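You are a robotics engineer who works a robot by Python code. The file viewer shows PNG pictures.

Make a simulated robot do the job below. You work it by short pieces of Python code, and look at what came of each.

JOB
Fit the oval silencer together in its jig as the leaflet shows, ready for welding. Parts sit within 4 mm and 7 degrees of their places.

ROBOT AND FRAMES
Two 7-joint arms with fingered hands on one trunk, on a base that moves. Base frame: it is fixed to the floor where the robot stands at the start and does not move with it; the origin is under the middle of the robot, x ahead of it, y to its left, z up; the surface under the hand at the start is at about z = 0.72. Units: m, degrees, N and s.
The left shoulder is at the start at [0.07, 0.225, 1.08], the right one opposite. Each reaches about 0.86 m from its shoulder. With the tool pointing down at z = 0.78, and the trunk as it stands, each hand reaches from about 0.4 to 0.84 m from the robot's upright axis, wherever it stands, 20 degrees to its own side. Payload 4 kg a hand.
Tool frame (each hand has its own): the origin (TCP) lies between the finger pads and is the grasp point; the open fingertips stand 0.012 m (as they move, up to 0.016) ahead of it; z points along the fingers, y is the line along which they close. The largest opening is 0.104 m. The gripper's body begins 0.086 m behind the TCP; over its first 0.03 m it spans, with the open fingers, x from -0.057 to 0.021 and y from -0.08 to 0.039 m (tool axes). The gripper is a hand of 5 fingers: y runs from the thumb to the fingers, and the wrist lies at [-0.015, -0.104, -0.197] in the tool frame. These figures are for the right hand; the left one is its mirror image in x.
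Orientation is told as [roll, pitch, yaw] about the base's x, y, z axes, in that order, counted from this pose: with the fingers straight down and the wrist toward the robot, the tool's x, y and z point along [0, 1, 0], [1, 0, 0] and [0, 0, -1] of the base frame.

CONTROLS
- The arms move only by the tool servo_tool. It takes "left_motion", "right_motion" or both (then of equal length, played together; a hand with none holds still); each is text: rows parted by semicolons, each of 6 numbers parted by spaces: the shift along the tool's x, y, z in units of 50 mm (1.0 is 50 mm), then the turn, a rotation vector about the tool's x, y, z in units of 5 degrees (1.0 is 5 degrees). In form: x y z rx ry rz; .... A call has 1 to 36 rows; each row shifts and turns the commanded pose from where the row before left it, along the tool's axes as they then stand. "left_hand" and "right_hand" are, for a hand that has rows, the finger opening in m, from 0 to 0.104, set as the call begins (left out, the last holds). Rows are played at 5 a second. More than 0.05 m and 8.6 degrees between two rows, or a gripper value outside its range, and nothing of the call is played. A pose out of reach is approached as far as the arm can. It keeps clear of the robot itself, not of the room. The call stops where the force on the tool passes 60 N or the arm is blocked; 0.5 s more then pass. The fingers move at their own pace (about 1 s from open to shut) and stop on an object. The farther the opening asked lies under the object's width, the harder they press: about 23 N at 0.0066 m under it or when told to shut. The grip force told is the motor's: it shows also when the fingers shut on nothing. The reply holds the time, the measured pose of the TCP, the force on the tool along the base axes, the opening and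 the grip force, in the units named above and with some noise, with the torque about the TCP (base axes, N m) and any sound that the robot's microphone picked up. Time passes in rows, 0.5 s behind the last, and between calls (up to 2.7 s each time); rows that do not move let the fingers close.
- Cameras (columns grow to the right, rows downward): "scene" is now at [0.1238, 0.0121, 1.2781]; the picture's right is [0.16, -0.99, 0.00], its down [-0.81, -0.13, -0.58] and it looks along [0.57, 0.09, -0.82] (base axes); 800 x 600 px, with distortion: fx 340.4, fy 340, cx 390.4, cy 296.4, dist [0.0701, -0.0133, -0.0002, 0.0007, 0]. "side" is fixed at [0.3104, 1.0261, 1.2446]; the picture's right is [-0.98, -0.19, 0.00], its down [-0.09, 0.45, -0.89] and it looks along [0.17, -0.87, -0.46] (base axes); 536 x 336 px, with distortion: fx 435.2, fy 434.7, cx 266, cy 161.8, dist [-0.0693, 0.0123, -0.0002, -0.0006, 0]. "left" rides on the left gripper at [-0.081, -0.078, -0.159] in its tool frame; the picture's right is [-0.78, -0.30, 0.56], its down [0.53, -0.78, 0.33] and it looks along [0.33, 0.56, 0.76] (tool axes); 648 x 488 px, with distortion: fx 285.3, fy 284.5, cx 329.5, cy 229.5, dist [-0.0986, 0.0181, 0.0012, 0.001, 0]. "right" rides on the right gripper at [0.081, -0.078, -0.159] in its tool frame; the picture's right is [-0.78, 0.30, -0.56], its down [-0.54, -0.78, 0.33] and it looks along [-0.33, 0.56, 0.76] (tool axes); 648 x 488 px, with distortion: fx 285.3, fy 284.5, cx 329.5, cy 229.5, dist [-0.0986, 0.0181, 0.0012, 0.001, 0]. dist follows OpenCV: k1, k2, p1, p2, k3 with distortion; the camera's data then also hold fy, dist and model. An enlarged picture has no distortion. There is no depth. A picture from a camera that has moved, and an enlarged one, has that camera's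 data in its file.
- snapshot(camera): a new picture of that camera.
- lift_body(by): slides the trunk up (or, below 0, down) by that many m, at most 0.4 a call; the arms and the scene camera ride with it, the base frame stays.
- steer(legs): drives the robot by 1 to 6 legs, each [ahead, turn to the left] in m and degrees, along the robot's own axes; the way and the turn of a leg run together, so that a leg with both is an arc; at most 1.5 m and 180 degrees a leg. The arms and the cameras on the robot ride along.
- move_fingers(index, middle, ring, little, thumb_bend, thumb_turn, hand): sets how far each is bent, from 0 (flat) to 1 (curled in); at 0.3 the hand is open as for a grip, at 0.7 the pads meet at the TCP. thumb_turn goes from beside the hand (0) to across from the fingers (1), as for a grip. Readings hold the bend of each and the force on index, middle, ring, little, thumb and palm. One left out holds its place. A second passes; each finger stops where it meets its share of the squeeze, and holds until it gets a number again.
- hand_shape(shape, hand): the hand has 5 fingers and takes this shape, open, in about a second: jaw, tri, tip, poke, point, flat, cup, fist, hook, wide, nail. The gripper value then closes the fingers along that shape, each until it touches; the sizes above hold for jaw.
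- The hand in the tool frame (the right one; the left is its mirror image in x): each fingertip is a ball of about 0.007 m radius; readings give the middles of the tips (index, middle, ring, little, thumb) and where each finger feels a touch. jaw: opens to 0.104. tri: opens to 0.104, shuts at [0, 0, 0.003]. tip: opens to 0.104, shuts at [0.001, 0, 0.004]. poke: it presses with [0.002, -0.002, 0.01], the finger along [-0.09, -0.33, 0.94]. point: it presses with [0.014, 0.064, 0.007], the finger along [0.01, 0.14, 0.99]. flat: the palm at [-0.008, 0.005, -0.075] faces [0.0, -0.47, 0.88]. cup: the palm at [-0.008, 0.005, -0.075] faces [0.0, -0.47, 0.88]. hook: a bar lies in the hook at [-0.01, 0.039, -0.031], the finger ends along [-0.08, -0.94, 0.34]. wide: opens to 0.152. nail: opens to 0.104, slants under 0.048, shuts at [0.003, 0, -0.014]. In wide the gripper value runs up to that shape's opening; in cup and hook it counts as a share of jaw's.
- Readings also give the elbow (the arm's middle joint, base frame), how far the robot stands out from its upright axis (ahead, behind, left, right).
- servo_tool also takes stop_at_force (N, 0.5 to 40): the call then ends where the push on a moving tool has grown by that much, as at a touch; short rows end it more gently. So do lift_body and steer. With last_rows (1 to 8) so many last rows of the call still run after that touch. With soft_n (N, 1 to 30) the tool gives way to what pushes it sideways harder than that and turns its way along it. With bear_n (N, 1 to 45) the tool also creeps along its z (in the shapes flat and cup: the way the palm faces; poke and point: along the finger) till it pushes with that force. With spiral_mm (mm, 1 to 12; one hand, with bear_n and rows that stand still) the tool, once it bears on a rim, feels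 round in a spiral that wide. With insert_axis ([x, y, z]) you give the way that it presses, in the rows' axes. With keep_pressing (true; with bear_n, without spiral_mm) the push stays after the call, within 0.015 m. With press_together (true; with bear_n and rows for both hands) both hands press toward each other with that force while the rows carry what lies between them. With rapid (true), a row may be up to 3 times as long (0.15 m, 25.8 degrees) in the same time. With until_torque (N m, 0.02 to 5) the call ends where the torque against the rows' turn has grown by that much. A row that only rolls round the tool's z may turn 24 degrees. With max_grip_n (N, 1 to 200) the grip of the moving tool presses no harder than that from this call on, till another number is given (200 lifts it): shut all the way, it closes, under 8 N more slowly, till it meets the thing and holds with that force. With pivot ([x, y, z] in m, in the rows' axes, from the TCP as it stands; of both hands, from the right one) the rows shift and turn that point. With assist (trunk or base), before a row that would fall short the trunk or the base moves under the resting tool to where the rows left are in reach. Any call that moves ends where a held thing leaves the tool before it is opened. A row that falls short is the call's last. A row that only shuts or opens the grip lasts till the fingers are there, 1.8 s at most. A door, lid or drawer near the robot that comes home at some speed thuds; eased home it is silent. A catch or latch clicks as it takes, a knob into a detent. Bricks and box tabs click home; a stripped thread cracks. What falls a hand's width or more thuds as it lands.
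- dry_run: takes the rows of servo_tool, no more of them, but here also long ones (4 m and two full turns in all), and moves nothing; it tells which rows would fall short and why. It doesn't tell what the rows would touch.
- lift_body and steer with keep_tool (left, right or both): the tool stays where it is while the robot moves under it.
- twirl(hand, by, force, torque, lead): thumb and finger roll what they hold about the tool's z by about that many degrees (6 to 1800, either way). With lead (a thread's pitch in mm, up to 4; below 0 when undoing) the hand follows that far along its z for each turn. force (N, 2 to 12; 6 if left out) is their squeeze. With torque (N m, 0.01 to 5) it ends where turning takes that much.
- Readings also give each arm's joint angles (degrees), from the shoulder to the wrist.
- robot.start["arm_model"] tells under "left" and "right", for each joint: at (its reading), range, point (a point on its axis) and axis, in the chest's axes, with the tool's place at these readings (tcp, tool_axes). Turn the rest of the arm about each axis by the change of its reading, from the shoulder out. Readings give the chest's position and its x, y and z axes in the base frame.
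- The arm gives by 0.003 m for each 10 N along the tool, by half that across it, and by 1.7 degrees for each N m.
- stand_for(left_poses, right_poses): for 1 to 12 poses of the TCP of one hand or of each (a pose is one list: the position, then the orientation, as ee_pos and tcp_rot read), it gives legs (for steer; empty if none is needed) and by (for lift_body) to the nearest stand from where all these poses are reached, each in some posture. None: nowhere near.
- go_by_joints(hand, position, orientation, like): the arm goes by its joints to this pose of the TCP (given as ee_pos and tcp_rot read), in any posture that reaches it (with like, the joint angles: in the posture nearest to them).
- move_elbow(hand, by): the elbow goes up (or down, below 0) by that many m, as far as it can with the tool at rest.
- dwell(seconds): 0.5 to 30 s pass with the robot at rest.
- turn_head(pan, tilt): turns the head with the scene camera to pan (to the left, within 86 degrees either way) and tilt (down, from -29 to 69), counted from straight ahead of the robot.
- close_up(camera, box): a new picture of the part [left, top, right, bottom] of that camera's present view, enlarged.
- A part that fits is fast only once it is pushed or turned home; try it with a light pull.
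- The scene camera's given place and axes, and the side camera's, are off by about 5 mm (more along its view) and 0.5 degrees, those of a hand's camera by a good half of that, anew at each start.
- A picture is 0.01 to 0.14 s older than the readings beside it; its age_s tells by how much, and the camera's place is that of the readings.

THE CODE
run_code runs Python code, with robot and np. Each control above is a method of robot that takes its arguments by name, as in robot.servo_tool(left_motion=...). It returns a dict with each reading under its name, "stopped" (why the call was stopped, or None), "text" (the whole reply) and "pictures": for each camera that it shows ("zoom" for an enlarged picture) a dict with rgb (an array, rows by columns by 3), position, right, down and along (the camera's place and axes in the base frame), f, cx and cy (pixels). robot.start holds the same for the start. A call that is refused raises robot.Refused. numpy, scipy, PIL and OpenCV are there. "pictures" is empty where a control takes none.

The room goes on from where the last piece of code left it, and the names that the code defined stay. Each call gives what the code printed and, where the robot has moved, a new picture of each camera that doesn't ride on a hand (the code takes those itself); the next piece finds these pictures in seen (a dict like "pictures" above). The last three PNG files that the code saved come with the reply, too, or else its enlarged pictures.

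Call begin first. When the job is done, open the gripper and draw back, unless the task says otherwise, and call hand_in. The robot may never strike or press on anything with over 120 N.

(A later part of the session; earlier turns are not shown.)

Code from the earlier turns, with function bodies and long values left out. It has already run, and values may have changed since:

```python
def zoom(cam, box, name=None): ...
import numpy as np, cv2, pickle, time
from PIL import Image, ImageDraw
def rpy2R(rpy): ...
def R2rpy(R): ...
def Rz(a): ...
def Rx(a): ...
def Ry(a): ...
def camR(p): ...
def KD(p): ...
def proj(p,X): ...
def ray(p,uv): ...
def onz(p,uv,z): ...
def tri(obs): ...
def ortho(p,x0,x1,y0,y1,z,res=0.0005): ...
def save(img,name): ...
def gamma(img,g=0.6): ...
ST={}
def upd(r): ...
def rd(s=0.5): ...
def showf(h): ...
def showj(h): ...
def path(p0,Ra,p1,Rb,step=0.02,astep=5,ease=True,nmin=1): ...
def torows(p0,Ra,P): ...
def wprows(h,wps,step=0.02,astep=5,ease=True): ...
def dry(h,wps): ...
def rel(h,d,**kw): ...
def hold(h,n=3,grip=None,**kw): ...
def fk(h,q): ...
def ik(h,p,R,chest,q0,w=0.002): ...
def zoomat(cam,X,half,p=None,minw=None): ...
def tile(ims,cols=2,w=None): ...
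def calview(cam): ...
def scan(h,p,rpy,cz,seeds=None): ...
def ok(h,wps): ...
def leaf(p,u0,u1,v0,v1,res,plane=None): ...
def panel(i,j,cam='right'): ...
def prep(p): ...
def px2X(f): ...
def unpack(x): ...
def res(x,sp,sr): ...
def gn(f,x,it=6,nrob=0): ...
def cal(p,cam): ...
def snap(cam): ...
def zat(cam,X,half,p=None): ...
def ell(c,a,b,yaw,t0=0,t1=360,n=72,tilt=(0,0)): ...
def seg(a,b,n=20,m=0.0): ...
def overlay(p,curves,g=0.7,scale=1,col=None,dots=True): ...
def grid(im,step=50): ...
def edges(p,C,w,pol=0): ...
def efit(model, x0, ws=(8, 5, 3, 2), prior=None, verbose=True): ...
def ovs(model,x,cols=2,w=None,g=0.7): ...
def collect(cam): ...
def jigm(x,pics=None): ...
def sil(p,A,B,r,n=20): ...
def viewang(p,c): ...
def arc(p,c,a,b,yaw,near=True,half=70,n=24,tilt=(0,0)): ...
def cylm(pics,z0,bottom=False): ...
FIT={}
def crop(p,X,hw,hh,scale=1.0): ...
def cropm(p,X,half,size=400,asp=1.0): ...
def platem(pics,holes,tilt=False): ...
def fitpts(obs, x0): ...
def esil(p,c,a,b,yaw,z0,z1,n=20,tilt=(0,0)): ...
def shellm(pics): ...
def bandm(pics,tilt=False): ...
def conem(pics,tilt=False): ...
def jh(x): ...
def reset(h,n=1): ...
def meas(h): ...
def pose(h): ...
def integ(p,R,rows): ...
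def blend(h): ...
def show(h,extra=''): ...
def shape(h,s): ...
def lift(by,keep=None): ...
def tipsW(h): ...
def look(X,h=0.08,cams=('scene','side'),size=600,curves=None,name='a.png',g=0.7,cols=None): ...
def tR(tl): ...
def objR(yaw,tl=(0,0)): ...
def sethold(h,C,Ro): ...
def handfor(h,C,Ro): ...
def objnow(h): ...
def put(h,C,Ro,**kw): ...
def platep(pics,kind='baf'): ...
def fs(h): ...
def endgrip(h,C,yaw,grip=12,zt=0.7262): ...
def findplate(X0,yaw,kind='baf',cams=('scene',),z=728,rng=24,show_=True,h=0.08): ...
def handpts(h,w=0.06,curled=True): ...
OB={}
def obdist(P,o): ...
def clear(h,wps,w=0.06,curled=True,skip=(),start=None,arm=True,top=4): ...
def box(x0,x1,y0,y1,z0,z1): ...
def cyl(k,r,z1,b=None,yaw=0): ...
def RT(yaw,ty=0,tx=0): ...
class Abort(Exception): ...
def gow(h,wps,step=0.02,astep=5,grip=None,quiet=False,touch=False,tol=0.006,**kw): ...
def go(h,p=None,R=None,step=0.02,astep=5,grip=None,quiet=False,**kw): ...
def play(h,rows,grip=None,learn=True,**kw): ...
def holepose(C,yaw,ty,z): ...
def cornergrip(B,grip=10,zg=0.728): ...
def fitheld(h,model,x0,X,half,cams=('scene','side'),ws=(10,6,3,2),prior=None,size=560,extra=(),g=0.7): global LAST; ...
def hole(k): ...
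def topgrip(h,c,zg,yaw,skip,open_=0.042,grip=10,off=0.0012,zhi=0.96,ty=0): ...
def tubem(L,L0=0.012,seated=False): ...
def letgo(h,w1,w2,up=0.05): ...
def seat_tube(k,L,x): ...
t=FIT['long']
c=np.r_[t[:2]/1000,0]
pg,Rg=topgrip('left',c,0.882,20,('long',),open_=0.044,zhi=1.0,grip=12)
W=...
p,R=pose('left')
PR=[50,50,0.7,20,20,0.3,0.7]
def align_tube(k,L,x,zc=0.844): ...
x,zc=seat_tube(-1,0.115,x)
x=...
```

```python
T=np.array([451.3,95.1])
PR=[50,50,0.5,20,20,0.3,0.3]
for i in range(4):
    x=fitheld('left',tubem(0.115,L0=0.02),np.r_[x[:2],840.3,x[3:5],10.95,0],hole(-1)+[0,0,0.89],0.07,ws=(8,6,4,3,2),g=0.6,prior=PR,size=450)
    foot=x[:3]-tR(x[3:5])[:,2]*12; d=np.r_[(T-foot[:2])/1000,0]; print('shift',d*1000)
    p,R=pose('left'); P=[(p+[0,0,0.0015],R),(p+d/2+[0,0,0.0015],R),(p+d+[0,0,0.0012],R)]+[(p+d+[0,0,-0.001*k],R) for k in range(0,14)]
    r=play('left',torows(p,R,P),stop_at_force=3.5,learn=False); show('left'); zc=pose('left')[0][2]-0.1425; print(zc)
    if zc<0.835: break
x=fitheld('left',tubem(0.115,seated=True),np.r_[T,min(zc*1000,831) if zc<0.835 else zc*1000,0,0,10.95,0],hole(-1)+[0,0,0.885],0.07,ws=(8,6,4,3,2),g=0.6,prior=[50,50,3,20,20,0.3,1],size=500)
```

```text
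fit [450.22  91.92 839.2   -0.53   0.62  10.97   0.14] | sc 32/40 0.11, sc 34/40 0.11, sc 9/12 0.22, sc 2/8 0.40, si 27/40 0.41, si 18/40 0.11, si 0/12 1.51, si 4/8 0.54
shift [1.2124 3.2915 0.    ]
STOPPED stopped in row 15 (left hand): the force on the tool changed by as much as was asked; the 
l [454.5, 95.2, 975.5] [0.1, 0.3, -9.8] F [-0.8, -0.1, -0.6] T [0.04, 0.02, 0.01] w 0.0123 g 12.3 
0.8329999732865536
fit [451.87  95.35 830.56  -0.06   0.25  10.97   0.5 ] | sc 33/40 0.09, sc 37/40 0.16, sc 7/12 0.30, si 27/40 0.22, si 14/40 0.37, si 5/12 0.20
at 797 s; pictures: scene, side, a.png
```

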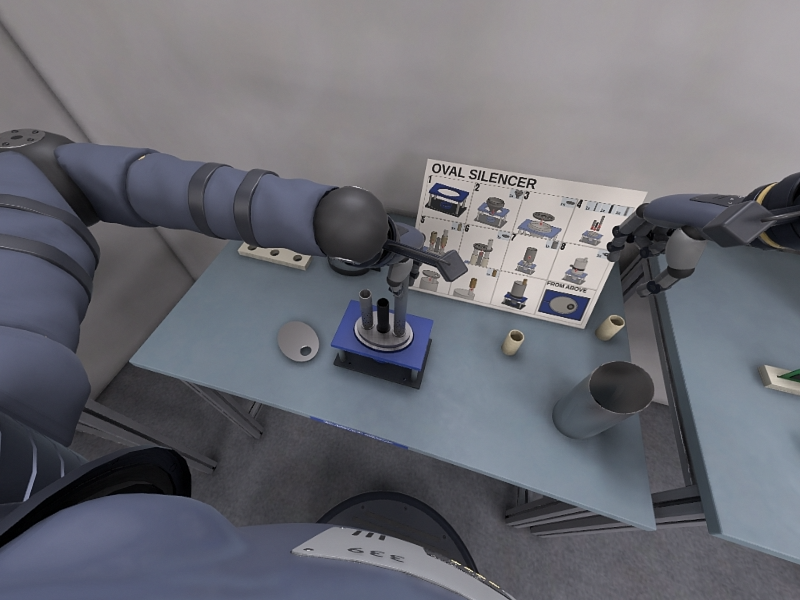

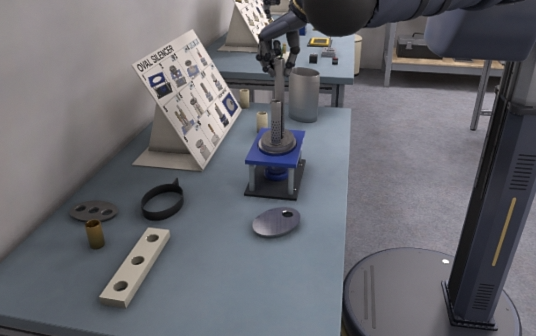

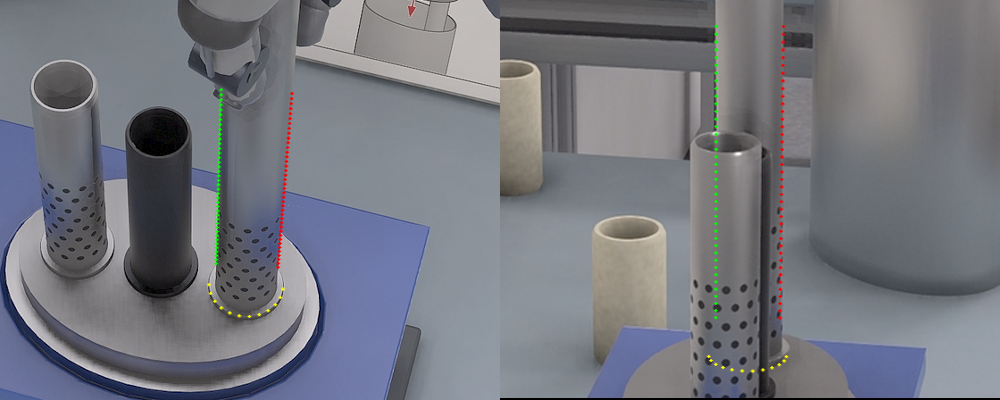

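```python
letgo('left',0.022,0.04,0.07); OB['tL']=('cyl',hole(-1)[0],hole(-1)[1],0.0115,0.0115,0,0.82,1.005)
go('left',[0.5,0.33,1.08],RT(-20),quiet=True); rd()
def topm(z0):
    def mk(pics):
        def m(x):
            C=x[:3]/1000; tl=x[3:5]; u=tR(tl)[:,2]; M=[]
            for p in pics:
                M+=[(p,s) for s in sil(p,C-u*z0,C-u*0.003,0.01097,30)]+[(p,ell(C,0.0092,0.0092,0,n=24,tilt=tl))]
            return M
        return m
    return mk
def tops():
    out={}; ims=[]
    for n,k,z,z0 in (('M',1,927.5,0.035),('B',0,912.5,0.03),('L',-1,1002.5,0.07)):
        X=hole(k)+[0,0,z/1000]
        out[n]=fitheld('left',topm(z0),np.r_[X*1000,0,0],X+[0,0,-0.02],0.04,ws=(6,4,3,2),size=300); ims.append(np.array(Image.open('a.png')))
    save(tile(ims,3),'a.png'); return out
TOP=tops()
```

```text
l [454.5, 94.5, 1044.4] [0.1, 0.3, -9.8] F [0.2, 0.1, 0.1] T [0.03, -0.01, 0.0] w 0.0369 g 0.0 e [ 0.6 -0.9 -1.1] 0.2deg
fit [449.59 158.6  928.23   0.09   0.11] | sc 25/30 0.09, sc 23/30 0.10, sc 12/24 0.71, si 26/30 0.22, si 23/30 0.22, si 14/24 0.26
fit [451.22 127.17 911.89   0.24  -0.09] | sc 29/30 0.20, sc 25/30 0.21, sc 10/24 0.43, si 25/30 0.11, si 0/30 -1.00, si 3/24 0.21
fit [ 451.16   95.06 1003.25    0.05   -0.04] | sc 18/30 0.29, sc 24/30 0.07, sc 9/24 0.32, si 22/30 0.35, si 25/30 0.28, si 21/24 0.17
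at 809 s; pictures: scene, side, a.png
```

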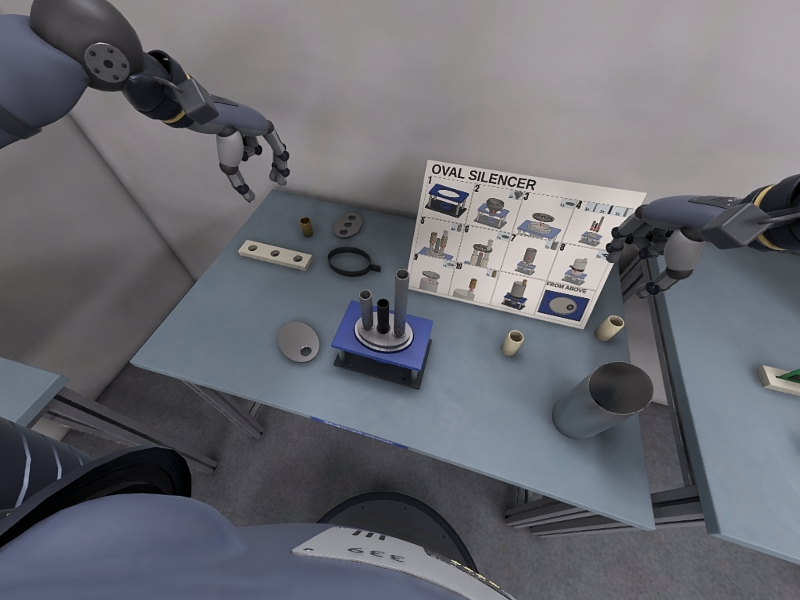

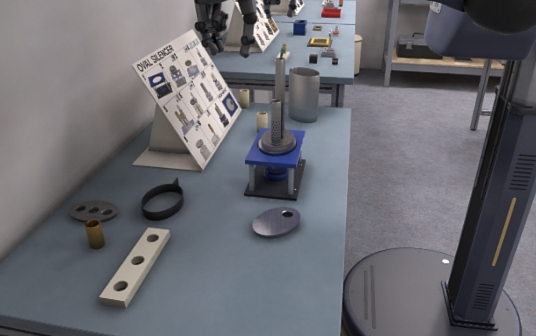

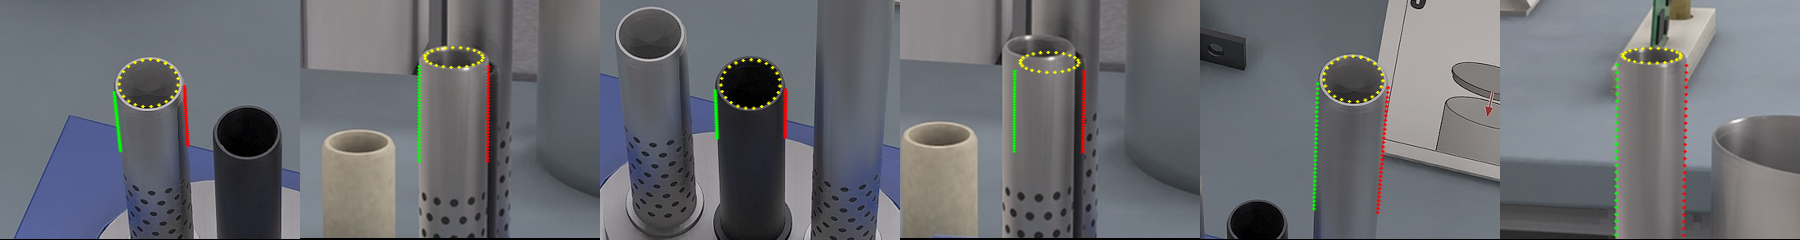

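```python
TM=np.r_[TOP['M'][:2]/1000,0]; TL=np.r_[TOP['L'][:2]/1000,0]; TB=np.array([0.4506,0.1271,0])
def quick(h,p,R,w,skip=(),curled=True):
    S=handpts(h,w,curled); W=p+S[:,:3]@R.T; r=S[:,3]
    ch=np.array(ST['chest position']); q,e,m=ik(h,p,R,ch,np.array([70,45,-85,115,55,-70,50.]))
    pts=fk(h,q)[2]+ch; W=np.r_[W,seg(W[-6],pts[3],7)]; r=np.r_[r,np.linspace(0.045,0.065,7)]
    d=sorted(((obdist(W,o)-r).min(),k) for k,o in OB.items() if k not in skip)
    return '%s %.0f m%.0f%s'%(d[0][1],d[0][0]*1000,m,'' if e<0.05 else '!')
S1=np.r_[FIT['sl1'][:2]/1000,0]; S2=np.r_[FIT['sl2'][:2]/1000,0]
print('M right');
for ty in (0,-10,-20):
    print(ty,[ (yw,quick('right',TM+[0,0,0.892],RT(yw,ty),0.045)) for yw in (15,30,45,60,75)])
print('sl2 right')
for ty in (0,-10,-20):
    print(ty,[ (yw,quick('right',S2+[0,0,0.775],RT(yw,ty),0.045,('sl2',))) for yw in (-45,-20,0,20,45,70)])
print('L right')
for ty in (40,50):
    print(ty,[ (yw,quick('right',TL+[0,0,0.878],RT(yw,ty),0.045)) for yw in (-20,0,20,35)],[ (yw,quick('right',TL+[0,0,1.06],RT(yw,ty),0.045)) for yw in (0,20)])
print('sl1 right')
for ty in (40,50):
    print(ty,[ (yw,quick('right',S1+[0,0,0.768],RT(yw,ty),0.045,('sl1',))) for yw in (-60,-45,-30,0,30,45)])
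```

```text
M right
0 [(15, 'tL -6 m20'), (30, 'tL -9 m25'), (45, 'tL -12 m28'), (60, 'tL -18 m30'), (75, 'tL -18 m30')]
-10 [(15, 'tM -0 m14'), (30, 'tM -0 m19'), (45, 'tM -0 m24'), (60, 'tL -2 m28'), (75, 'tL -10 m30')]
-20 [(15, 'tM -5 m8'), (30, 'tM -6 m14'), (45, 'tM -6 m19'), (60, 'tM -6 m25'), (75, 'tB -6 m29')]
sl2 right
0 [(-45, 'benchR 4 m41'), (-20, 'benchR 5 m56'), (0, 'benchR 13 m67'), (20, 'leaf -0 m66'), (45, 'leaf -4 m53'), (70, 'leaf -0 m29')]
-10 [(-45, 'benchR 9 m36'), (-20, 'benchR 11 m48'), (0, 'leaf 9 m60'), (20, 'leaf -6 m67'), (45, 'leaf -5 m64'), (70, 'leaf 2 m49')]
-20 [(-45, 'benchR 14 m31'), (-20, 'leaf 7 m41'), (0, 'leaf 2 m53'), (20, 'leaf -11 m65'), (45, 'leaf -2 m67'), (70, 'leaf 5 m60')]
L right
40 [(-20, 'tL 15 m29'), (0, 'tL 15 m30'), (20, 'tL 15 m36'), (35, 'tB 15 m44')] [(0, 'tL 56 m19'), (20, 'tL 56 m26')]
50 [(-20, 'tL 16 m28'), (0, 'tL 16 m30'), (20, 'tL 16 m39'), (35, 'tL 16 m47')] [(0, 'tL 48 m17'), (20, 'tL 48 m26')]
sl1 right
40 [(-60, 'table 30 m33'), (-45, 'shell 16 m40'), (-30, 'shell -10 m41'), (0, 'shell -28 m51'), (30, 'shell -2 m53'), (45, 'shell 10 m46')]
50 [(-60, 'table 21 m32'), (-45, 'shell 4 m38'), (-30, 'shell -27 m43'), (0, 'shell -45 m57'), (30, 'shell -19 m49'), (45, 'shell -4 m38')]
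at 809 s; pictures: none, as the robot has not moved
```

```python
shape('right','tri'); showj('right')
pg,Rg=topgrip('right',S2,0.7745,-3,('sl2',),open_=0.048,zhi=0.95,grip=7,off=0.0008,ty=-2)
go('right',pg+[0,0,0.80],None,step=0.004,stop_at_force=4); rd(); fs('right')
del OB['sl2']
PL=np.array([0.335,0.30,0])
W=[(pg+[-0.03,0.02,0.96],None),([0.42,-0.13,0.96],RT(45)),([0.325,-0.02,0.92],RT(88)),([0.325,0.2,0.88],RT(90)),(PL+[0,0,0.82],RT(90,-2)),(PL+[0,0,0.775],None)]
print(ok('right',W)); clear('right',W,w=0.035)
ps=look(pg+[0,0,0.78],0.07,('scene','side'),size=450)
```

```text
right q [99.0, 63.7, -92.1, 120.6, 78.2, -60.7, 31.4] elbow [0.2316, -0.5123, 1.2309] chest [-0.0004, -0.0008, 1.2048]
clear: benchR 12mm(hand@26/28), leaf 18mm(hand@27/28), stand 53mm(hand@27/28)
r [635.9, -327.7, 774.0] [-2.0, -0.1, -3.0] F [0.8, -0.6, -0.8] T [-0.01, -0.03, 0.02] w 0.0485 g 0.0 e [ 0.3  0.7 -0.5] 0.1deg
   z774.0 F [-0.27, 0.12, -0.05] w 0.022 ff [3.5, 3.6, 6.9] tips [[9.8, 17.6, 4.5], [-8.5, 18.1, 3.3], [1.0, -22.0, 2.8]] touch [[6.9, 13.0, 4.1], [-7.5, 13.3, 4.1], [0.4, -15.5, 2.8]]
r [635.0, -328.2, 800.0] [-2.0, -0.1, -3.0] F [0.0, -0.3, 0.0] T [-0.03, 0.0, 0.01] w 0.022 g 7.0 e [-0.6  0.2  0. ] 0.1deg
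   z800.0 F [0.11, 0.01, -0.13] w 0.022 ff [3.5, 3.5, 6.9] tips [[9.8, 17.6, 4.5], [-8.5, 18.1, 3.3], [1.0, -22.0, 2.8]] touch [[6.6, 13.2, 3.9], [-7.9, 12.2, 3.9], [0.1, -16.2, 2.6]]
True
clear: benchR 14mm(hand@0/67), leaf 20mm(hand@0/67), tL 52mm(arm@62/67), tM 56mm(hand@50/67)
at 827 s; pictures: scene, side, a.png
```

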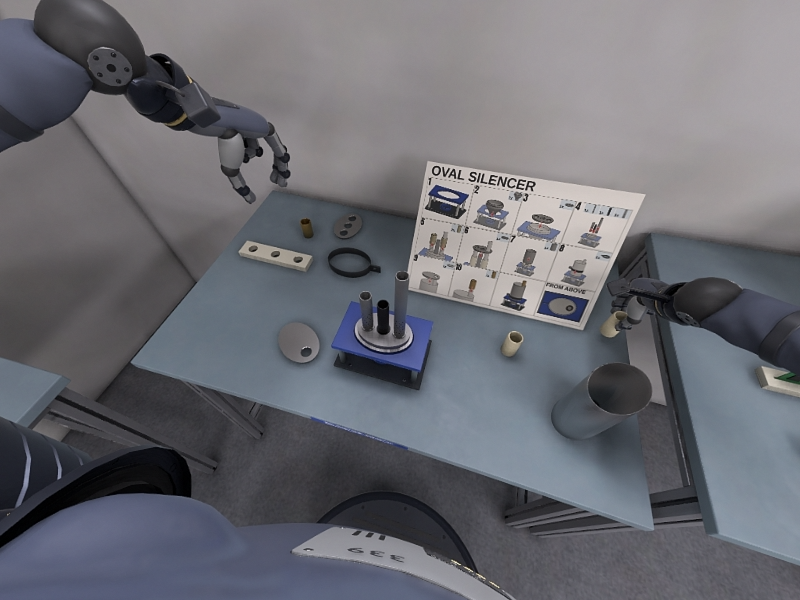

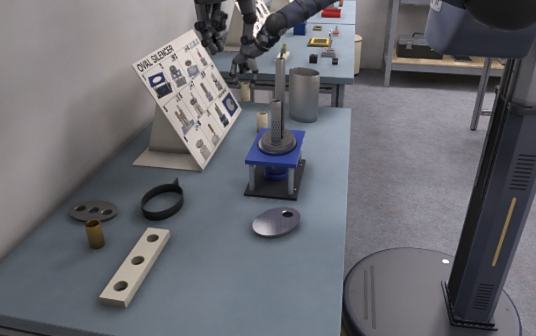

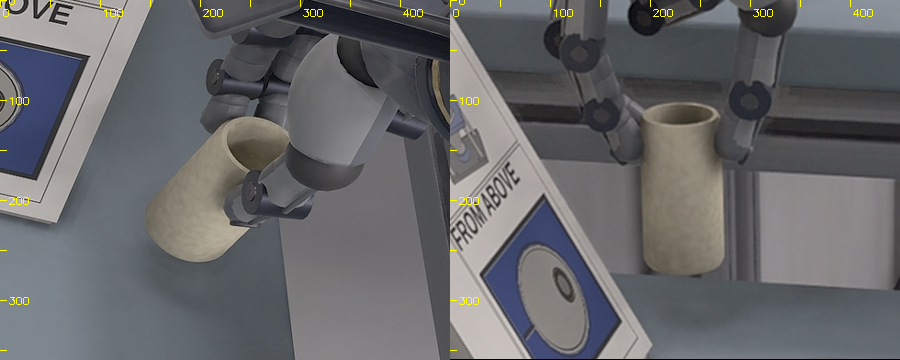

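```python
gow('right',W[:-1],step=0.015,astep=4); showj('right')
go('right',PL+[0,0,0.783],None,step=0.006,stop_at_force=3); go('right',PL+[0,0,0.772],None,step=0.001,stop_at_force=2.5,touch=True)
letgo('right',0.033,0.048,0.05)
W=[([0.325,0.15,0.88],RT(90)),([0.325,-0.02,0.92],RT(85)),([0.45,-0.15,0.98],RT(30))]
assert ok('right',W) and clear('right',W,w=0.05)>0.02; gow('right',W); showj('right')
ps=[zat(c,PL+[0,0,0.75],0.045) for c in ('scene','side')]
def slm(H=0.06,ro=0.01575,ri=0.0127):
    def mk(pics):
        def m(x):   # bottom centre, tilt
            C=x[:3]/1000; tl=x[3:5]; u=tR(tl)[:,2]; M=[]
            for p in pics:
                M+=[(p,s) for s in sil(p,C+u*0.003,C+u*(H-0.003),ro,30)]+[(p,arc(p,C+u*0.0005,ro-0.0006,ro-0.0006,0,True,60,n=16,tilt=tl)),(p,ell(C+u*H,ri,ri,0,n=24,tilt=tl))]
            return M
        return m
    return mk
def slm2(pics):
    return lambda x: slm(x[5]/1000,0.01575,x[6]/1000)(pics)(x)
x=fitheld('left',slm2,np.r_[PL[:2]*1000,720,0,0,60.5,12.7],PL+[0,0,0.75],0.045,ws=(10,6,4,2),size=400); SLB=x
```

```text
r [336.8, 303.0, 820.0] [-1.8, 0.2, 89.6] F [0.1, -0.4, -0.3] T [0.03, 0.03, 0.0] w 0.0236 g 7.4 e [1.8 3.  0. ] 0.5deg
right q [59.5, -16.6, -93.5, 73.4, 57.1, -50.4, 2.7] elbow [0.3388, -0.1103, 1.0397] chest [0.001, -0.0007, 1.2023]
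r [336.5, 301.4, 782.4] [-1.9, 0.0, 89.7] F [-0.2, 0.5, 0.1] T [0.02, 0.0, -0.03] w 0.0239 g 6.7 e [ 1.5  1.4 -0.6] 0.2deg
r [336.1, 302.4, 772.7] [-1.7, 0.1, 89.6] F [1.3, 0.0, 1.4] T [0.04, 0.0, -0.01] w 0.0231 g 6.8 e [1.1 2.4 0.7] 0.4deg
r [336.3, 300.9, 822.9] [-1.7, 0.1, 89.6] F [0.4, 0.3, -0.4] T [0.0, 0.01, 0.02] w 0.0445 g 0.0 e [1.2 0.7 0.8] 0.3deg
clear: tL 53mm(arm@0/37), tM 56mm(hand@10/37), tB 57mm(hand@15/37), jig 59mm(hand@1/37)
r [452.2, -150.3, 981.2] [-0.1, 0.0, 29.8] F [0.0, 0.4, 0.1] T [0.01, 0.02, -0.01] w 0.0445 g 0.1 e [ 2.2 -0.3  1.2] 0.2deg
right q [64.4, 58.0, -66.3, 131.6, 56.8, -71.6, 42.1] elbow [0.2447, -0.4955, 1.1269] chest [-0.0004, 0.0002, 1.2044]
fit [337.33 299.87 720.72   0.1    0.06  60.03  12.67] | sc 29/30 0.10, sc 23/30 0.12, sc 12/16 0.19, sc 13/24 0.72, si 25/30 0.10, si 24/30 0.15, si 9/16 0.34, si 21/24 0.13
at 863 s; pictures: scene, side, a.png
```

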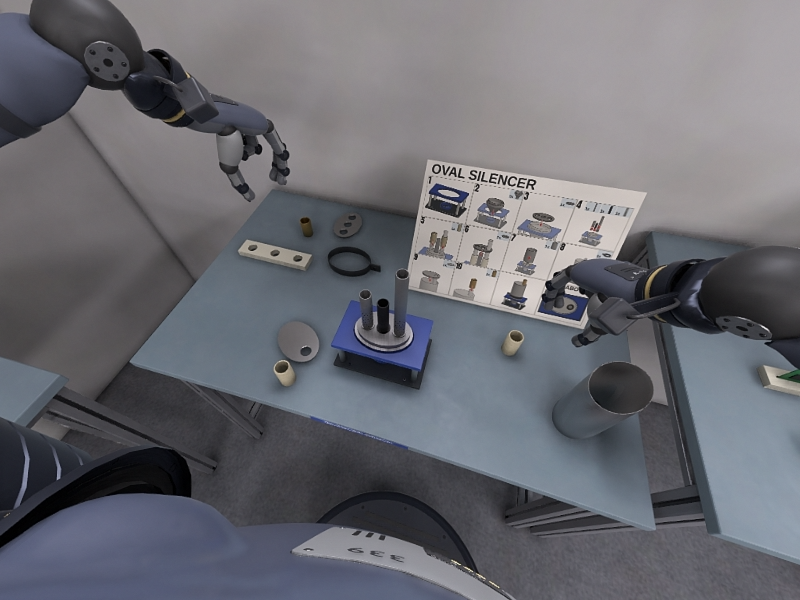

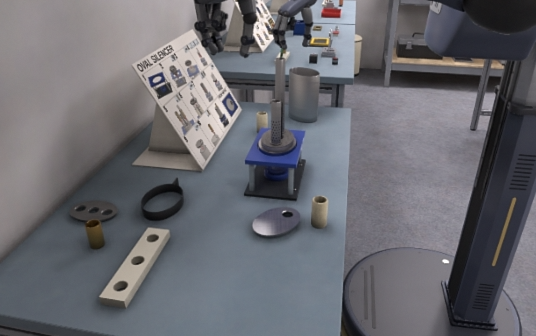

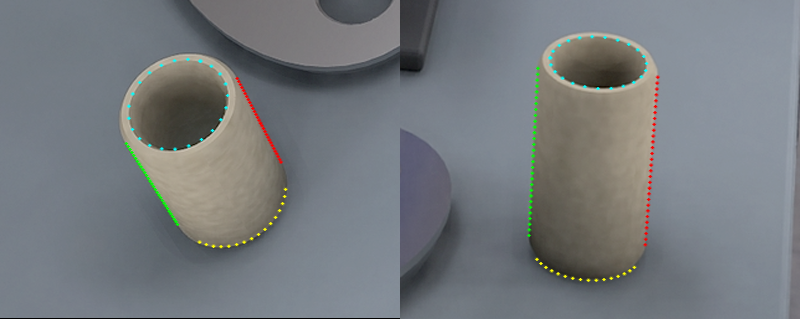

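```python
def leangrip(h,c,zb,yaw,ty,skip=(),open_=0.05,grip=7,zhi=0.86,pre=()):
    Rg=RT(yaw,ty); p=np.r_[c[:2],zb]-Rg[:,2]*0.0037   # zb: height of the fingertips' middles
    hi=np.r_[p[:2],zhi]
    W=list(pre)+[(hi,Rg),(p,None)]
    assert ok(h,W) and clear(h,W,w=open_,skip=skip,top=3)>0.008
    shape(h,'tip'); hold(h,4,grip=open_)
    gow(h,W[:-1],quiet=True); go(h,(hi+p+[0,0,0.03])/2,Rg,step=0.012,quiet=True); go(h,p+[0,0,0.03],Rg,step=0.012,quiet=True); showj(h)
    go(h,p,Rg,step=0.005,stop_at_force=3)
    hold(h,4,grip=open_-0.012); hold(h,10,grip=0.0,max_grip_n=grip); rd(); fs(h)
    return p,Rg
Wc=[([0.37,0.36,0.9],RT(-45,-48)),(np.r_[SLB[:2]/1000,0.772],None),([0.36,0.32,0.9],None),(TM+[0,0.05,1.0],RT(-5,-48)),(TM+[0,0,1.0],None),(TM+[0,0,0.882],None)]
print(ok('left',Wc)); clear('left',Wc,w=0.045)
pg,Rg=leangrip('left',SLB[:2]/1000,0.769,-45,-48,pre=[([0.42,0.38,0.95],RT(-45,-40))])
sethold('left',SLB[:3]/1000,np.eye(3))
rel('left',[0,0,0.03],step=0.005); rd(); fs('left')
C,Ro=objnow('left')
x=fitheld('left',slm(),np.r_[C*1000,0,0],C+[0,0,0.03],0.05,ws=(8,6,4,2),size=450,extra=('left',))
```

```text
True
clear: tM 16mm(hand@56/59), cap 16mm(hand@25/59), table 27mm(hand@25/59), tB 29mm(hand@57/59)
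clear: cap 15mm(hand@27/28), table 26mm(hand@27/28), jig 44mm(hand@27/28)
left q [47.8, 74.4, -90.2, 87.7, 152.1, -56.5, -59.3] elbow [0.1532, 0.5365, 1.1307] chest [-0.0002, 0.0002, 1.2003]
l [340.5, 301.2, 770.7] [-47.8, 0.1, -44.9] F [-0.2, 0.3, 0.3] T [-0.01, 0.0, -0.04] w 0.0499 g 0.0 e [ 1.2 -0.6 -0.8] 0.2deg
   z770.8 F [-0.15, 0.08, 0.09] w 0.0251 ff [7.2, 0.0, 7.1] tips [[-0.4, 18.4, 3.9], [7.4, -2.3, -59.0], [0.1, -20.2, 3.7]] touch [[0.7, 14.9, 4.9], None, [0.7, -15.8, 3.0]]
in hand [35.8 -0.1 36. ]
l [339.2, 301.1, 800.5] [-47.8, 0.1, -44.9] F [0.2, -0.7, -0.1] T [0.02, -0.03, -0.02] w 0.025 g 6.5 e [-0.2 -0.7 -0.9] 0.2deg
   z800.4 F [-0.17, 0.17, -0.13] w 0.0259 ff [7.0, 0.1, 6.9] tips [[-0.5, 21.0, 3.9], [7.4, -2.3, -59.0], [-0.5, -20.5, 2.6]] touch [[-1.0, 14.2, 4.5], None, [0.6, -15.7, 2.7]]
fit [337.07 298.89 750.33  -2.02   0.8 ] | sc 18/30 0.07, sc 29/30 0.10, sc 14/16 0.15, sc 6/24 0.72, si 12/30 0.40, si 13/30 0.29, si 14/16 0.07, si 0/24 -1.00
at 882 s; pictures: scene, side, a.png
```

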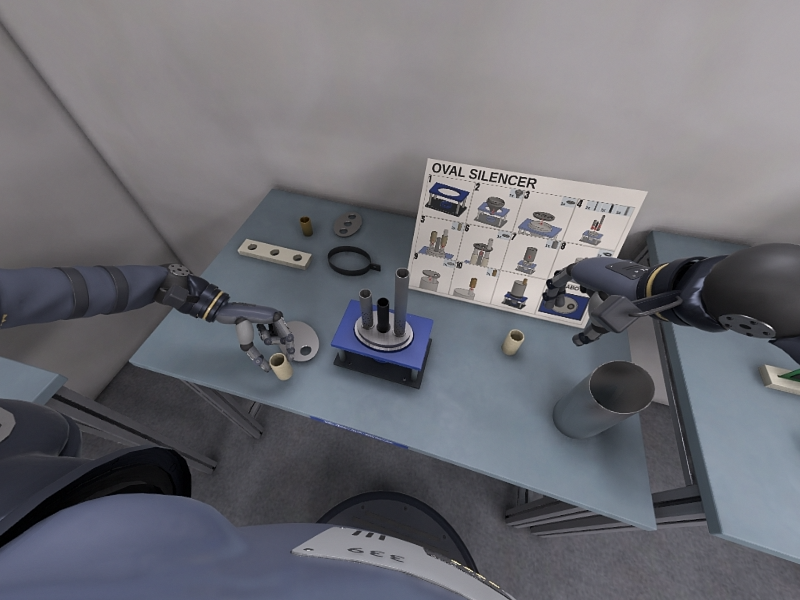

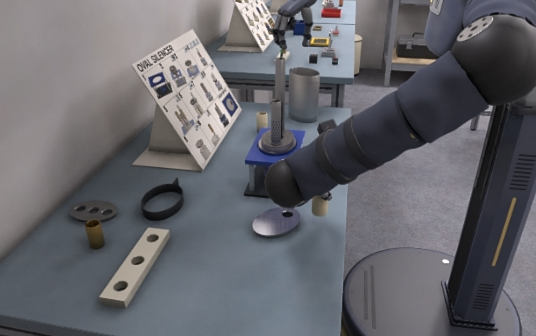

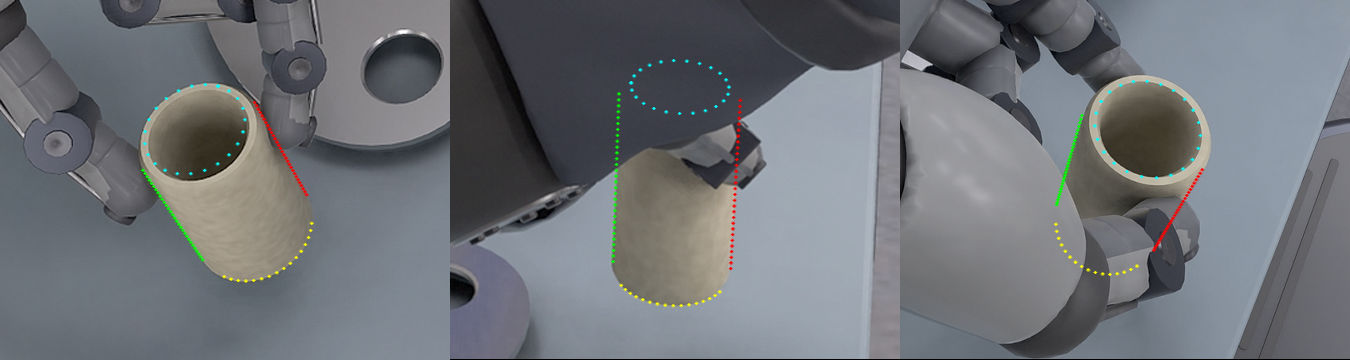

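```python
def slm(H=0.06,ro=0.01575,ri=0.0127):
    def mk(pics):
        def m(x):   # bottom centre, tilt
            C=x[:3]/1000; tl=x[3:5]; u=tR(tl)[:,2]; M=[]
            for p in pics:
                M+=[(p,s) for s in sil(p,C+u*0.003,C+u*(H-0.003),ro,20)]+[(p,arc(p,C+u*0.0005,ro-0.0006,ro-0.0006,0,True,60,n=20,tilt=tl)),(p,arc(p,C+u*H,ri,ri,0,True,70,n=20,tilt=tl)),(p,arc(p,C+u*(H-0.0005),ro-0.0008,ro-0.0008,0,False,60,n=20,tilt=tl))]
            return M
        return m
    return mk
def score(m,x):
    s=0
    for q in m(x):
        e=edges(q[0],q[1],2); r=((proj(q[0],q[1])-e[0])*e[1]).sum(1); s+=(e[2]*np.exp(-r**2/1.0)).sum()
    return s
def mfit(model,starts,X,half,cams=('scene','side'),ws=(10,6,3,2),prior=None,size=500,extra=(),g=0.7,ps=None):
    ps=ps or [zat(c,X,half) for c in tuple(cams)+tuple(extra)]; m=model(ps[:len(cams)])
    R=[(score(m,x),x) for x in [efit(m,s,ws=ws,prior=prior,verbose=False) for s in starts]]
    x=max(R,key=lambda t:t[0])[1]; x=efit(m,x,ws=(2,),prior=prior)
    cc=[cropm(q,X,half*1.2,size,0.8) for q in ps]; save(ovs(model(cc),x,len(cc),g=g),'a.png')
    global LAST; LAST=ps
    return x
def sstarts(C,H=0.049):
    out=[]
    for t in [(0,0),(3,0),(-3,0),(0,3),(0,-3)]:
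        out.append(np.r_[(np.array(C)+[0,0,H]-tR(t)[:,2]*H)*1000,t])
    return out
Ro=Rz(40)
W=[handfor('left',[0.35,0.31,0.87],Rz(10)),handfor('left',TM+[-0.02,0.07,0.95],Ro),handfor('left',TM+[0,0,0.95],Ro)]
assert ok('left',W+[handfor('left',TM+[0,0,0.83],Ro)]); clear('left',W,w=0.035)
gow('left',W,step=0.012,astep=3); put('left',TM+[0,0,0.938],Ro,step=0.004); rd(); showj('left')
x=mfit(slm(),sstarts(TM+[0,0,0.938]),TM+[0,0,0.96],0.05,cams=('scene','side'),extra=('left',),prior=[20,20,1,10,10])
```

```text
clear: cap 45mm(hand@0/25), jig 51mm(hand@0/25), tL 56mm(hand@24/25), table 56mm(hand@0/25)
l [451.4, 162.4, 1000.9] [-48.2, 0.0, -5.0] F [-0.6, -0.6, 0.2] T [0.0, 0.0, -0.01] w 0.0259 g 6.7 e [1.4 1.  0.2] 0.2deg
l [450.4, 161.4, 988.4] [-48.0, -0.1, -5.0] F [0.2, 0.3, 0.1] T [-0.03, 0.01, 0.04] w 0.0259 g 7.4 e [ 0.4  0.  -0.3] 0.1deg
left q [61.8, 78.9, -77.6, 127.6, 77.3, -23.4, 60.4] elbow [0.1456, 0.5454, 1.1605] chest [-0.0002, 0.0007, 1.1966]
fit [449.49 158.68 937.39  -0.33  -0.04] | sc 17/20 0.08, sc 11/20 0.42, sc 17/20 0.15, sc 20/20 0.03, sc 18/20 0.09, si 14/20 0.35, si 8/20 0.14, si 14/20 0.21, si 0/20 -1.00, si 0/20 -1.00
at 892 s; pictures: scene, side, a.png
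```

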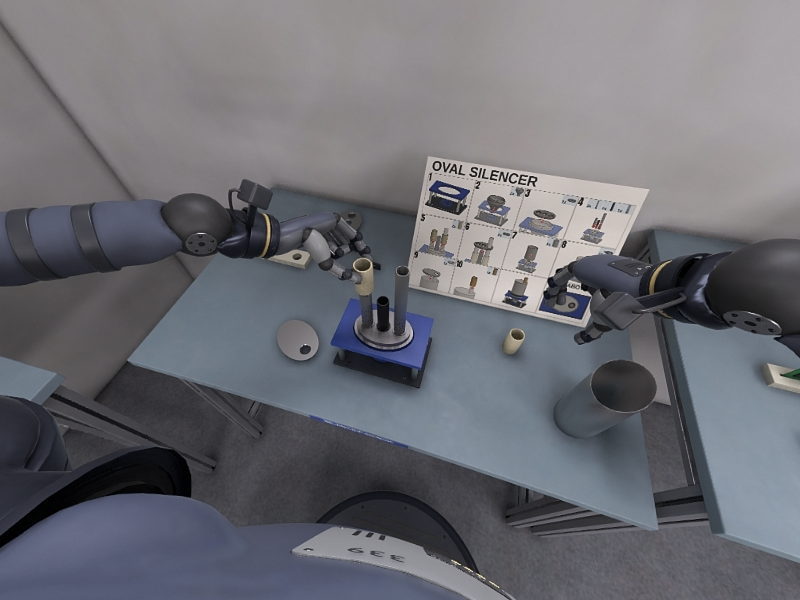

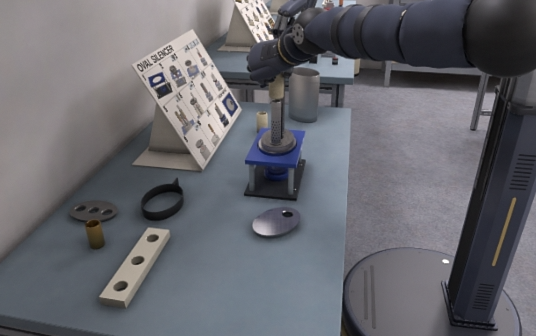

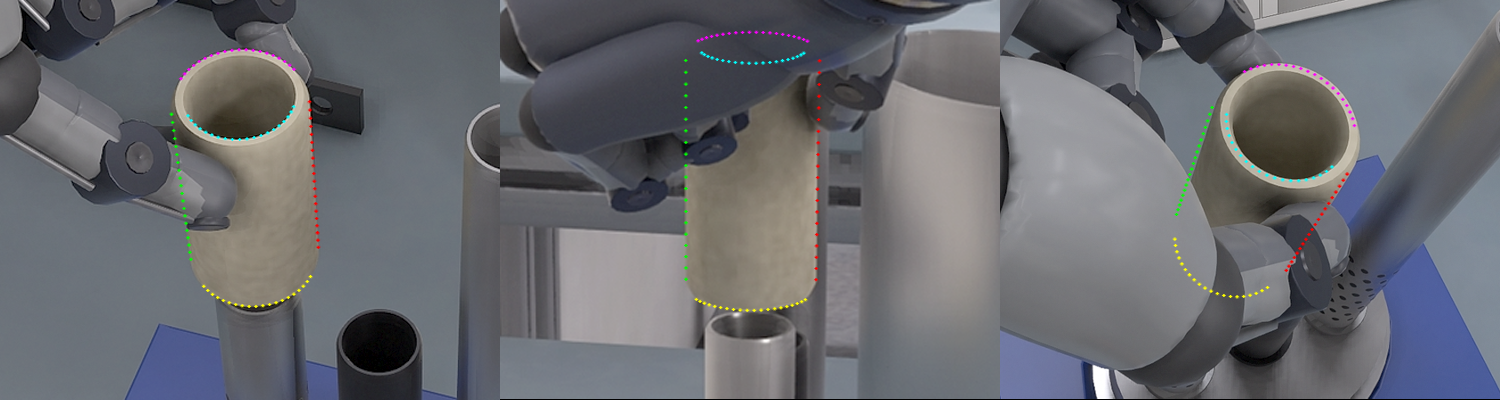

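```python
sethold('left',x[:3]/1000,objR(0,x[3:5]))
put('left',TM+[0,0,0.915],objR(0),step=0.002,stop_at_force=2.5); put('left',TM+[0,0,0.87],objR(0),step=0.004,stop_at_force=2.5); put('left',TM+[0,0,0.838],objR(0),step=0.004,stop_at_force=2.5)
put('left',TM+[0,0,0.826],objR(0),step=0.001,stop_at_force=2.5,touch=True); rd(); fs('left'); print(objnow('left')[0])
x=mfit(slm(),sstarts(TM+[0,0,0.8305])[:1],TM+[0,0,0.865],0.05,prior=[20,20,3,10,10],size=400)
if x[2]<832.5:
    hold('left',3,max_grip_n=3); hold('left',4,grip=0.035); hold('left',4,grip=0.052)
    W=[(pose('left')[0]+[0,0.05,0.02],None),([0.5,0.33,1.0],RT(-10,-10))]
    assert ok('left',W) and clear('left',W,w=0.05)>0.008; go('left',*W[0],step=0.006,stop_at_force=3); go('left',*W[1]); rd()
    x=mfit(slm(),sstarts(TM+[0,0,0.8305])[:1],TM+[0,0,0.865],0.05,prior=[20,20,3,10,10],size=400)
```

```text
in hand [36.3 -0.3 36.3]
l [450.5, 162.3, 966.4] [-47.5, 0.2, -4.9] F [0.3, -0.4, -0.4] T [-0.04, 0.01, -0.01] w 0.0259 g 7.7 e [0.4 1.3 0.1] 0.2deg
l [450.7, 160.8, 920.4] [-47.5, 0.1, -5.0] F [0.3, -0.3, -0.1] T [0.0, -0.03, 0.0] w 0.0257 g 6.9 e [ 0.6 -0.2 -0.9] 0.2deg
l [451.0, 160.8, 888.7] [-47.5, 0.1, -5.0] F [-0.6, 1.3, -1.0] T [-0.01, 0.0, -0.04] w 0.0256 g 7.2 e [ 0.9 -0.2 -0.6] 0.2deg
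STOPPED stopped in row 10 (left hand): the force on the tool changed by as much as was asked; the 
l [450.5, 161.3, 882.8] [-47.5, 0.1, -5.0] F [0.4, 0.9, 1.0] T [0.04, 0.01, -0.02] w 0.0241 g 6.8 e [0.4 0.3 5.5] 0.2deg
   z882.7 F [0.13, 0.63, 1.02] w 0.0241 ff [7.4, 0.0, 6.9] tips [[0.2, 18.9, 3.9], [7.4, -2.3, -59.0], [-0.3, -21.4, 2.7]] touch [[0.3, 15.9, 3.4], None, [-0.6, -16.1, 3.4]]
[0.4496 0.1586 0.8315]
fit [449.59 158.3  831.63   0.47  -0.6 ] | sc 18/20 0.04, sc 8/20 0.19, sc 15/20 0.26, sc 20/20 0.04, sc 4/20 0.05, si 11/20 0.46, si 1/20 1.01, si 10/20 0.49, si 0/20 -1.00, si 1/20 0.05
clear: tM 18mm(hand@0/16), tB 33mm(hand@0/16), cone 40mm(hand@0/16), jig 48mm(hand@0/16)
l [450.7, 209.8, 901.7] [-47.6, 0.0, -5.1] F [-1.2, 0.2, 0.7] T [0.01, -0.03, -0.02] w 0.0509 g 0.1 e [ 0.5 -1.2 -1.1] 0.1deg
l [499.6, 330.6, 999.9] [-10.0, -0.1, -9.8] F [0.2, 0.0, 0.4] T [-0.02, 0.01, -0.01] w 0.0509 g 0.1 e [-0.4  0.6 -0.1] 0.2deg
fit [449.37 158.22 831.35   0.15  -0.24] | sc 15/20 0.07, sc 18/20 0.09, sc 17/20 0.11, sc 18/20 0.22, sc 6/20 0.18, si 18/20 0.23, si 10/20 0.45, si 11/20 0.30, si 18/20 0.15, si 1/20 0.99
at 914 s; pictures: scene, side, a.png
```

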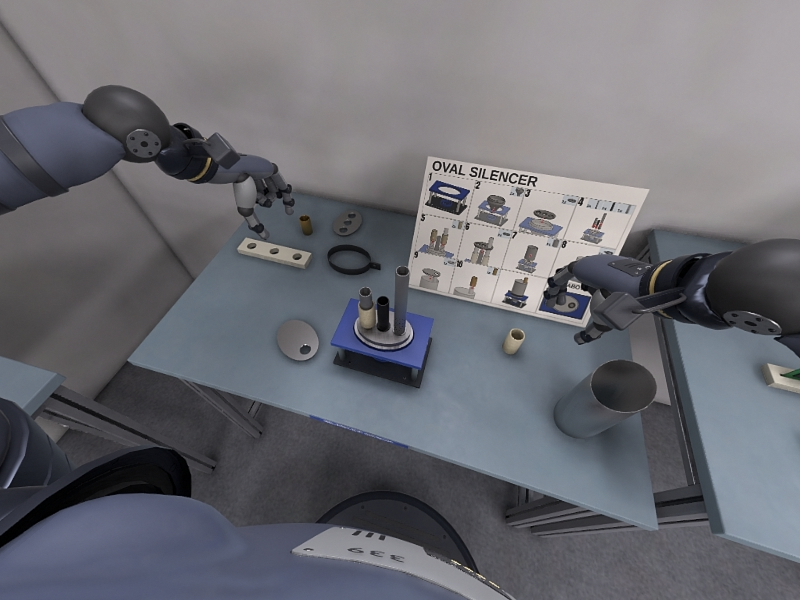

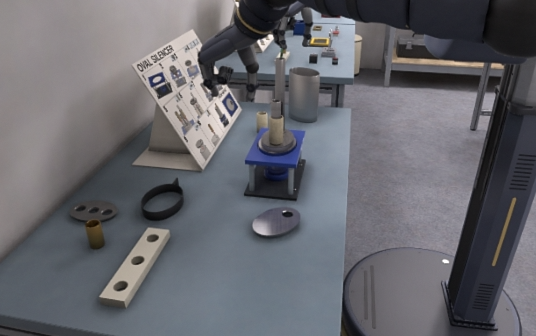

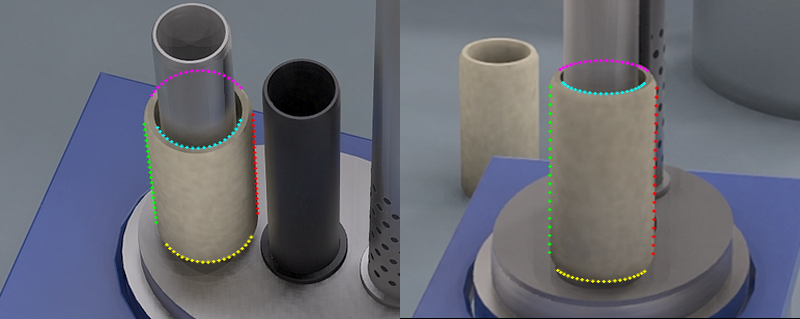

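```python
OB['sM']=('cyl',TM[0],TM[1],0.016,0.016,0,0.82,0.892)
for yw in (-75,-65,-55):
    Wc=[([0.5,-0.1,0.93],RT(yw+20,25)),(S1+[0,0,0.87],RT(yw,46)),(S1+[0,0,0.772],None),(S1+[0,0,0.93],None),(TL+[0,-0.07,1.07],RT(5,46)),(TL+[0,0,1.07],None),(TL+[0,0,0.882],None)]
    print(yw,ok('right',Wc)); clear('right',Wc,w=0.045,skip=('sl1',))
```

```text
-75 True
clear: tL 15mm(hand@69/77), table 29mm(hand@31/77), tB 30mm(hand@75/77), shell 35mm(hand@26/77)
-65 True
clear: tL 15mm(hand@67/75), table 29mm(hand@29/75), shell 30mm(hand@24/75), tB 30mm(hand@73/75)
-55 True
clear: tL 15mm(hand@65/73), shell 25mm(hand@26/73), table 29mm(hand@27/73), tB 30mm(hand@71/73)
at 914 s; pictures: scene, side
```

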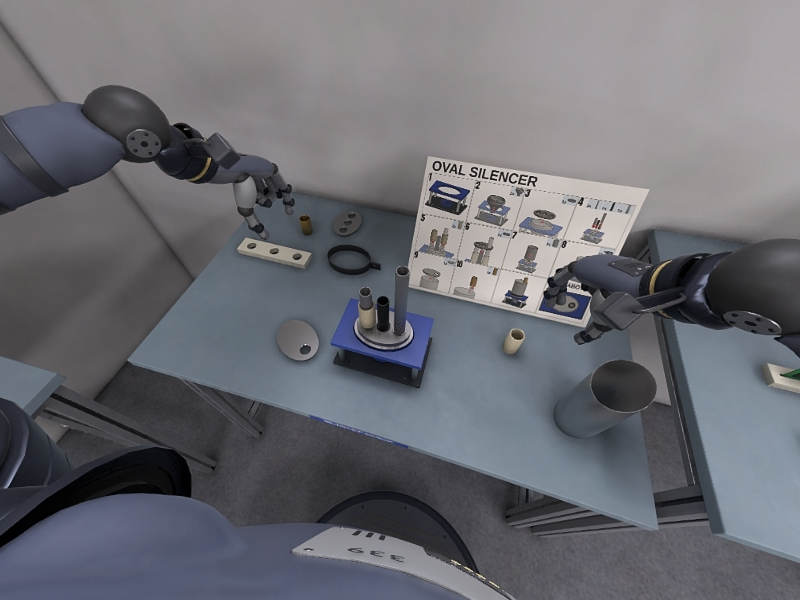

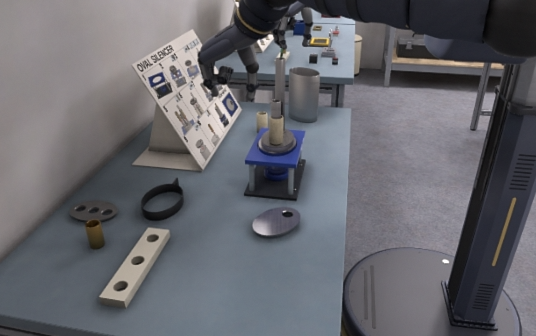

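```python
def armclear(h,dz=0):
    p,R=pose(h); wr=p+R@np.array([-0.015 if h=='right' else 0.015,-0.104,-0.197])+[0,0,dz]; A=seg(wr,np.array(ST[h+'_elbow'])+[0,0,dz],10); r=np.linspace(0.048,0.065,10)
    d=sorted(((obdist(A,o)-r).min(),k) for k,o in OB.items()); print('arm',[(k,round(v*1000)) for v,k in d[:2]]); return d[0][0]
shape('right','tip'); hold('right',3,grip=0.05)
gow('right',[([0.5,-0.1,0.95],RT(-45,25)),(S1+[0,0,0.88],RT(-68,46))]); showj('right'); armclear('right'); d=armclear('right',-0.11)
if d>0.015:
    pg,Rg=leangrip('right',S1,0.769,-68,46,skip=('sl1',))
    armclear('right'); sethold('right',S1+[0,0,0.7205],np.eye(3)); del OB['sl1']
    rel('right',[0,0,0.03],step=0.005); rd(); fs('right')
    Ro=Rz(73)
    W=[handfor('right',S1+[0,0,0.89],np.eye(3)),handfor('right',TL+[0.01,-0.08,1.025],Ro),handfor('right',TL+[0,0,1.025],Ro)]
    assert ok('right',W+[handfor('right',TL+[0,0,0.83],Ro)]) and clear('right',W,w=0.035)>0.02
    gow('right',W,step=0.012,astep=3); put('right',TL+[0,0,1.012],Ro,step=0.004); rd(); showj('right')
    x=mfit(slm(),sstarts(TL+[0,0,1.012]),TL+[0,0,1.03],0.05,cams=('scene','side'),extra=('right',),prior=[20,20,1,10,10])
```

```text
r [539.8, -132.1, 881.9] [46.0, 0.0, -67.9] F [0.0, 0.6, -1.2] T [-0.02, 0.0, -0.03] w 0.0491 g 0.0 e [1.4 1.3 1.9] 0.1deg
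right q [40.0, 32.6, -70.9, 116.8, -8.6, -101.1, 148.3] elbow [0.261, -0.3868, 0.9797] chest [-0.0001, 0.0007, 1.1967]
arm [('shell', 85), ('benchR', 94)]
arm [('benchR', -13), ('shell', 17)]
at 922 s; pictures: scene, side
```

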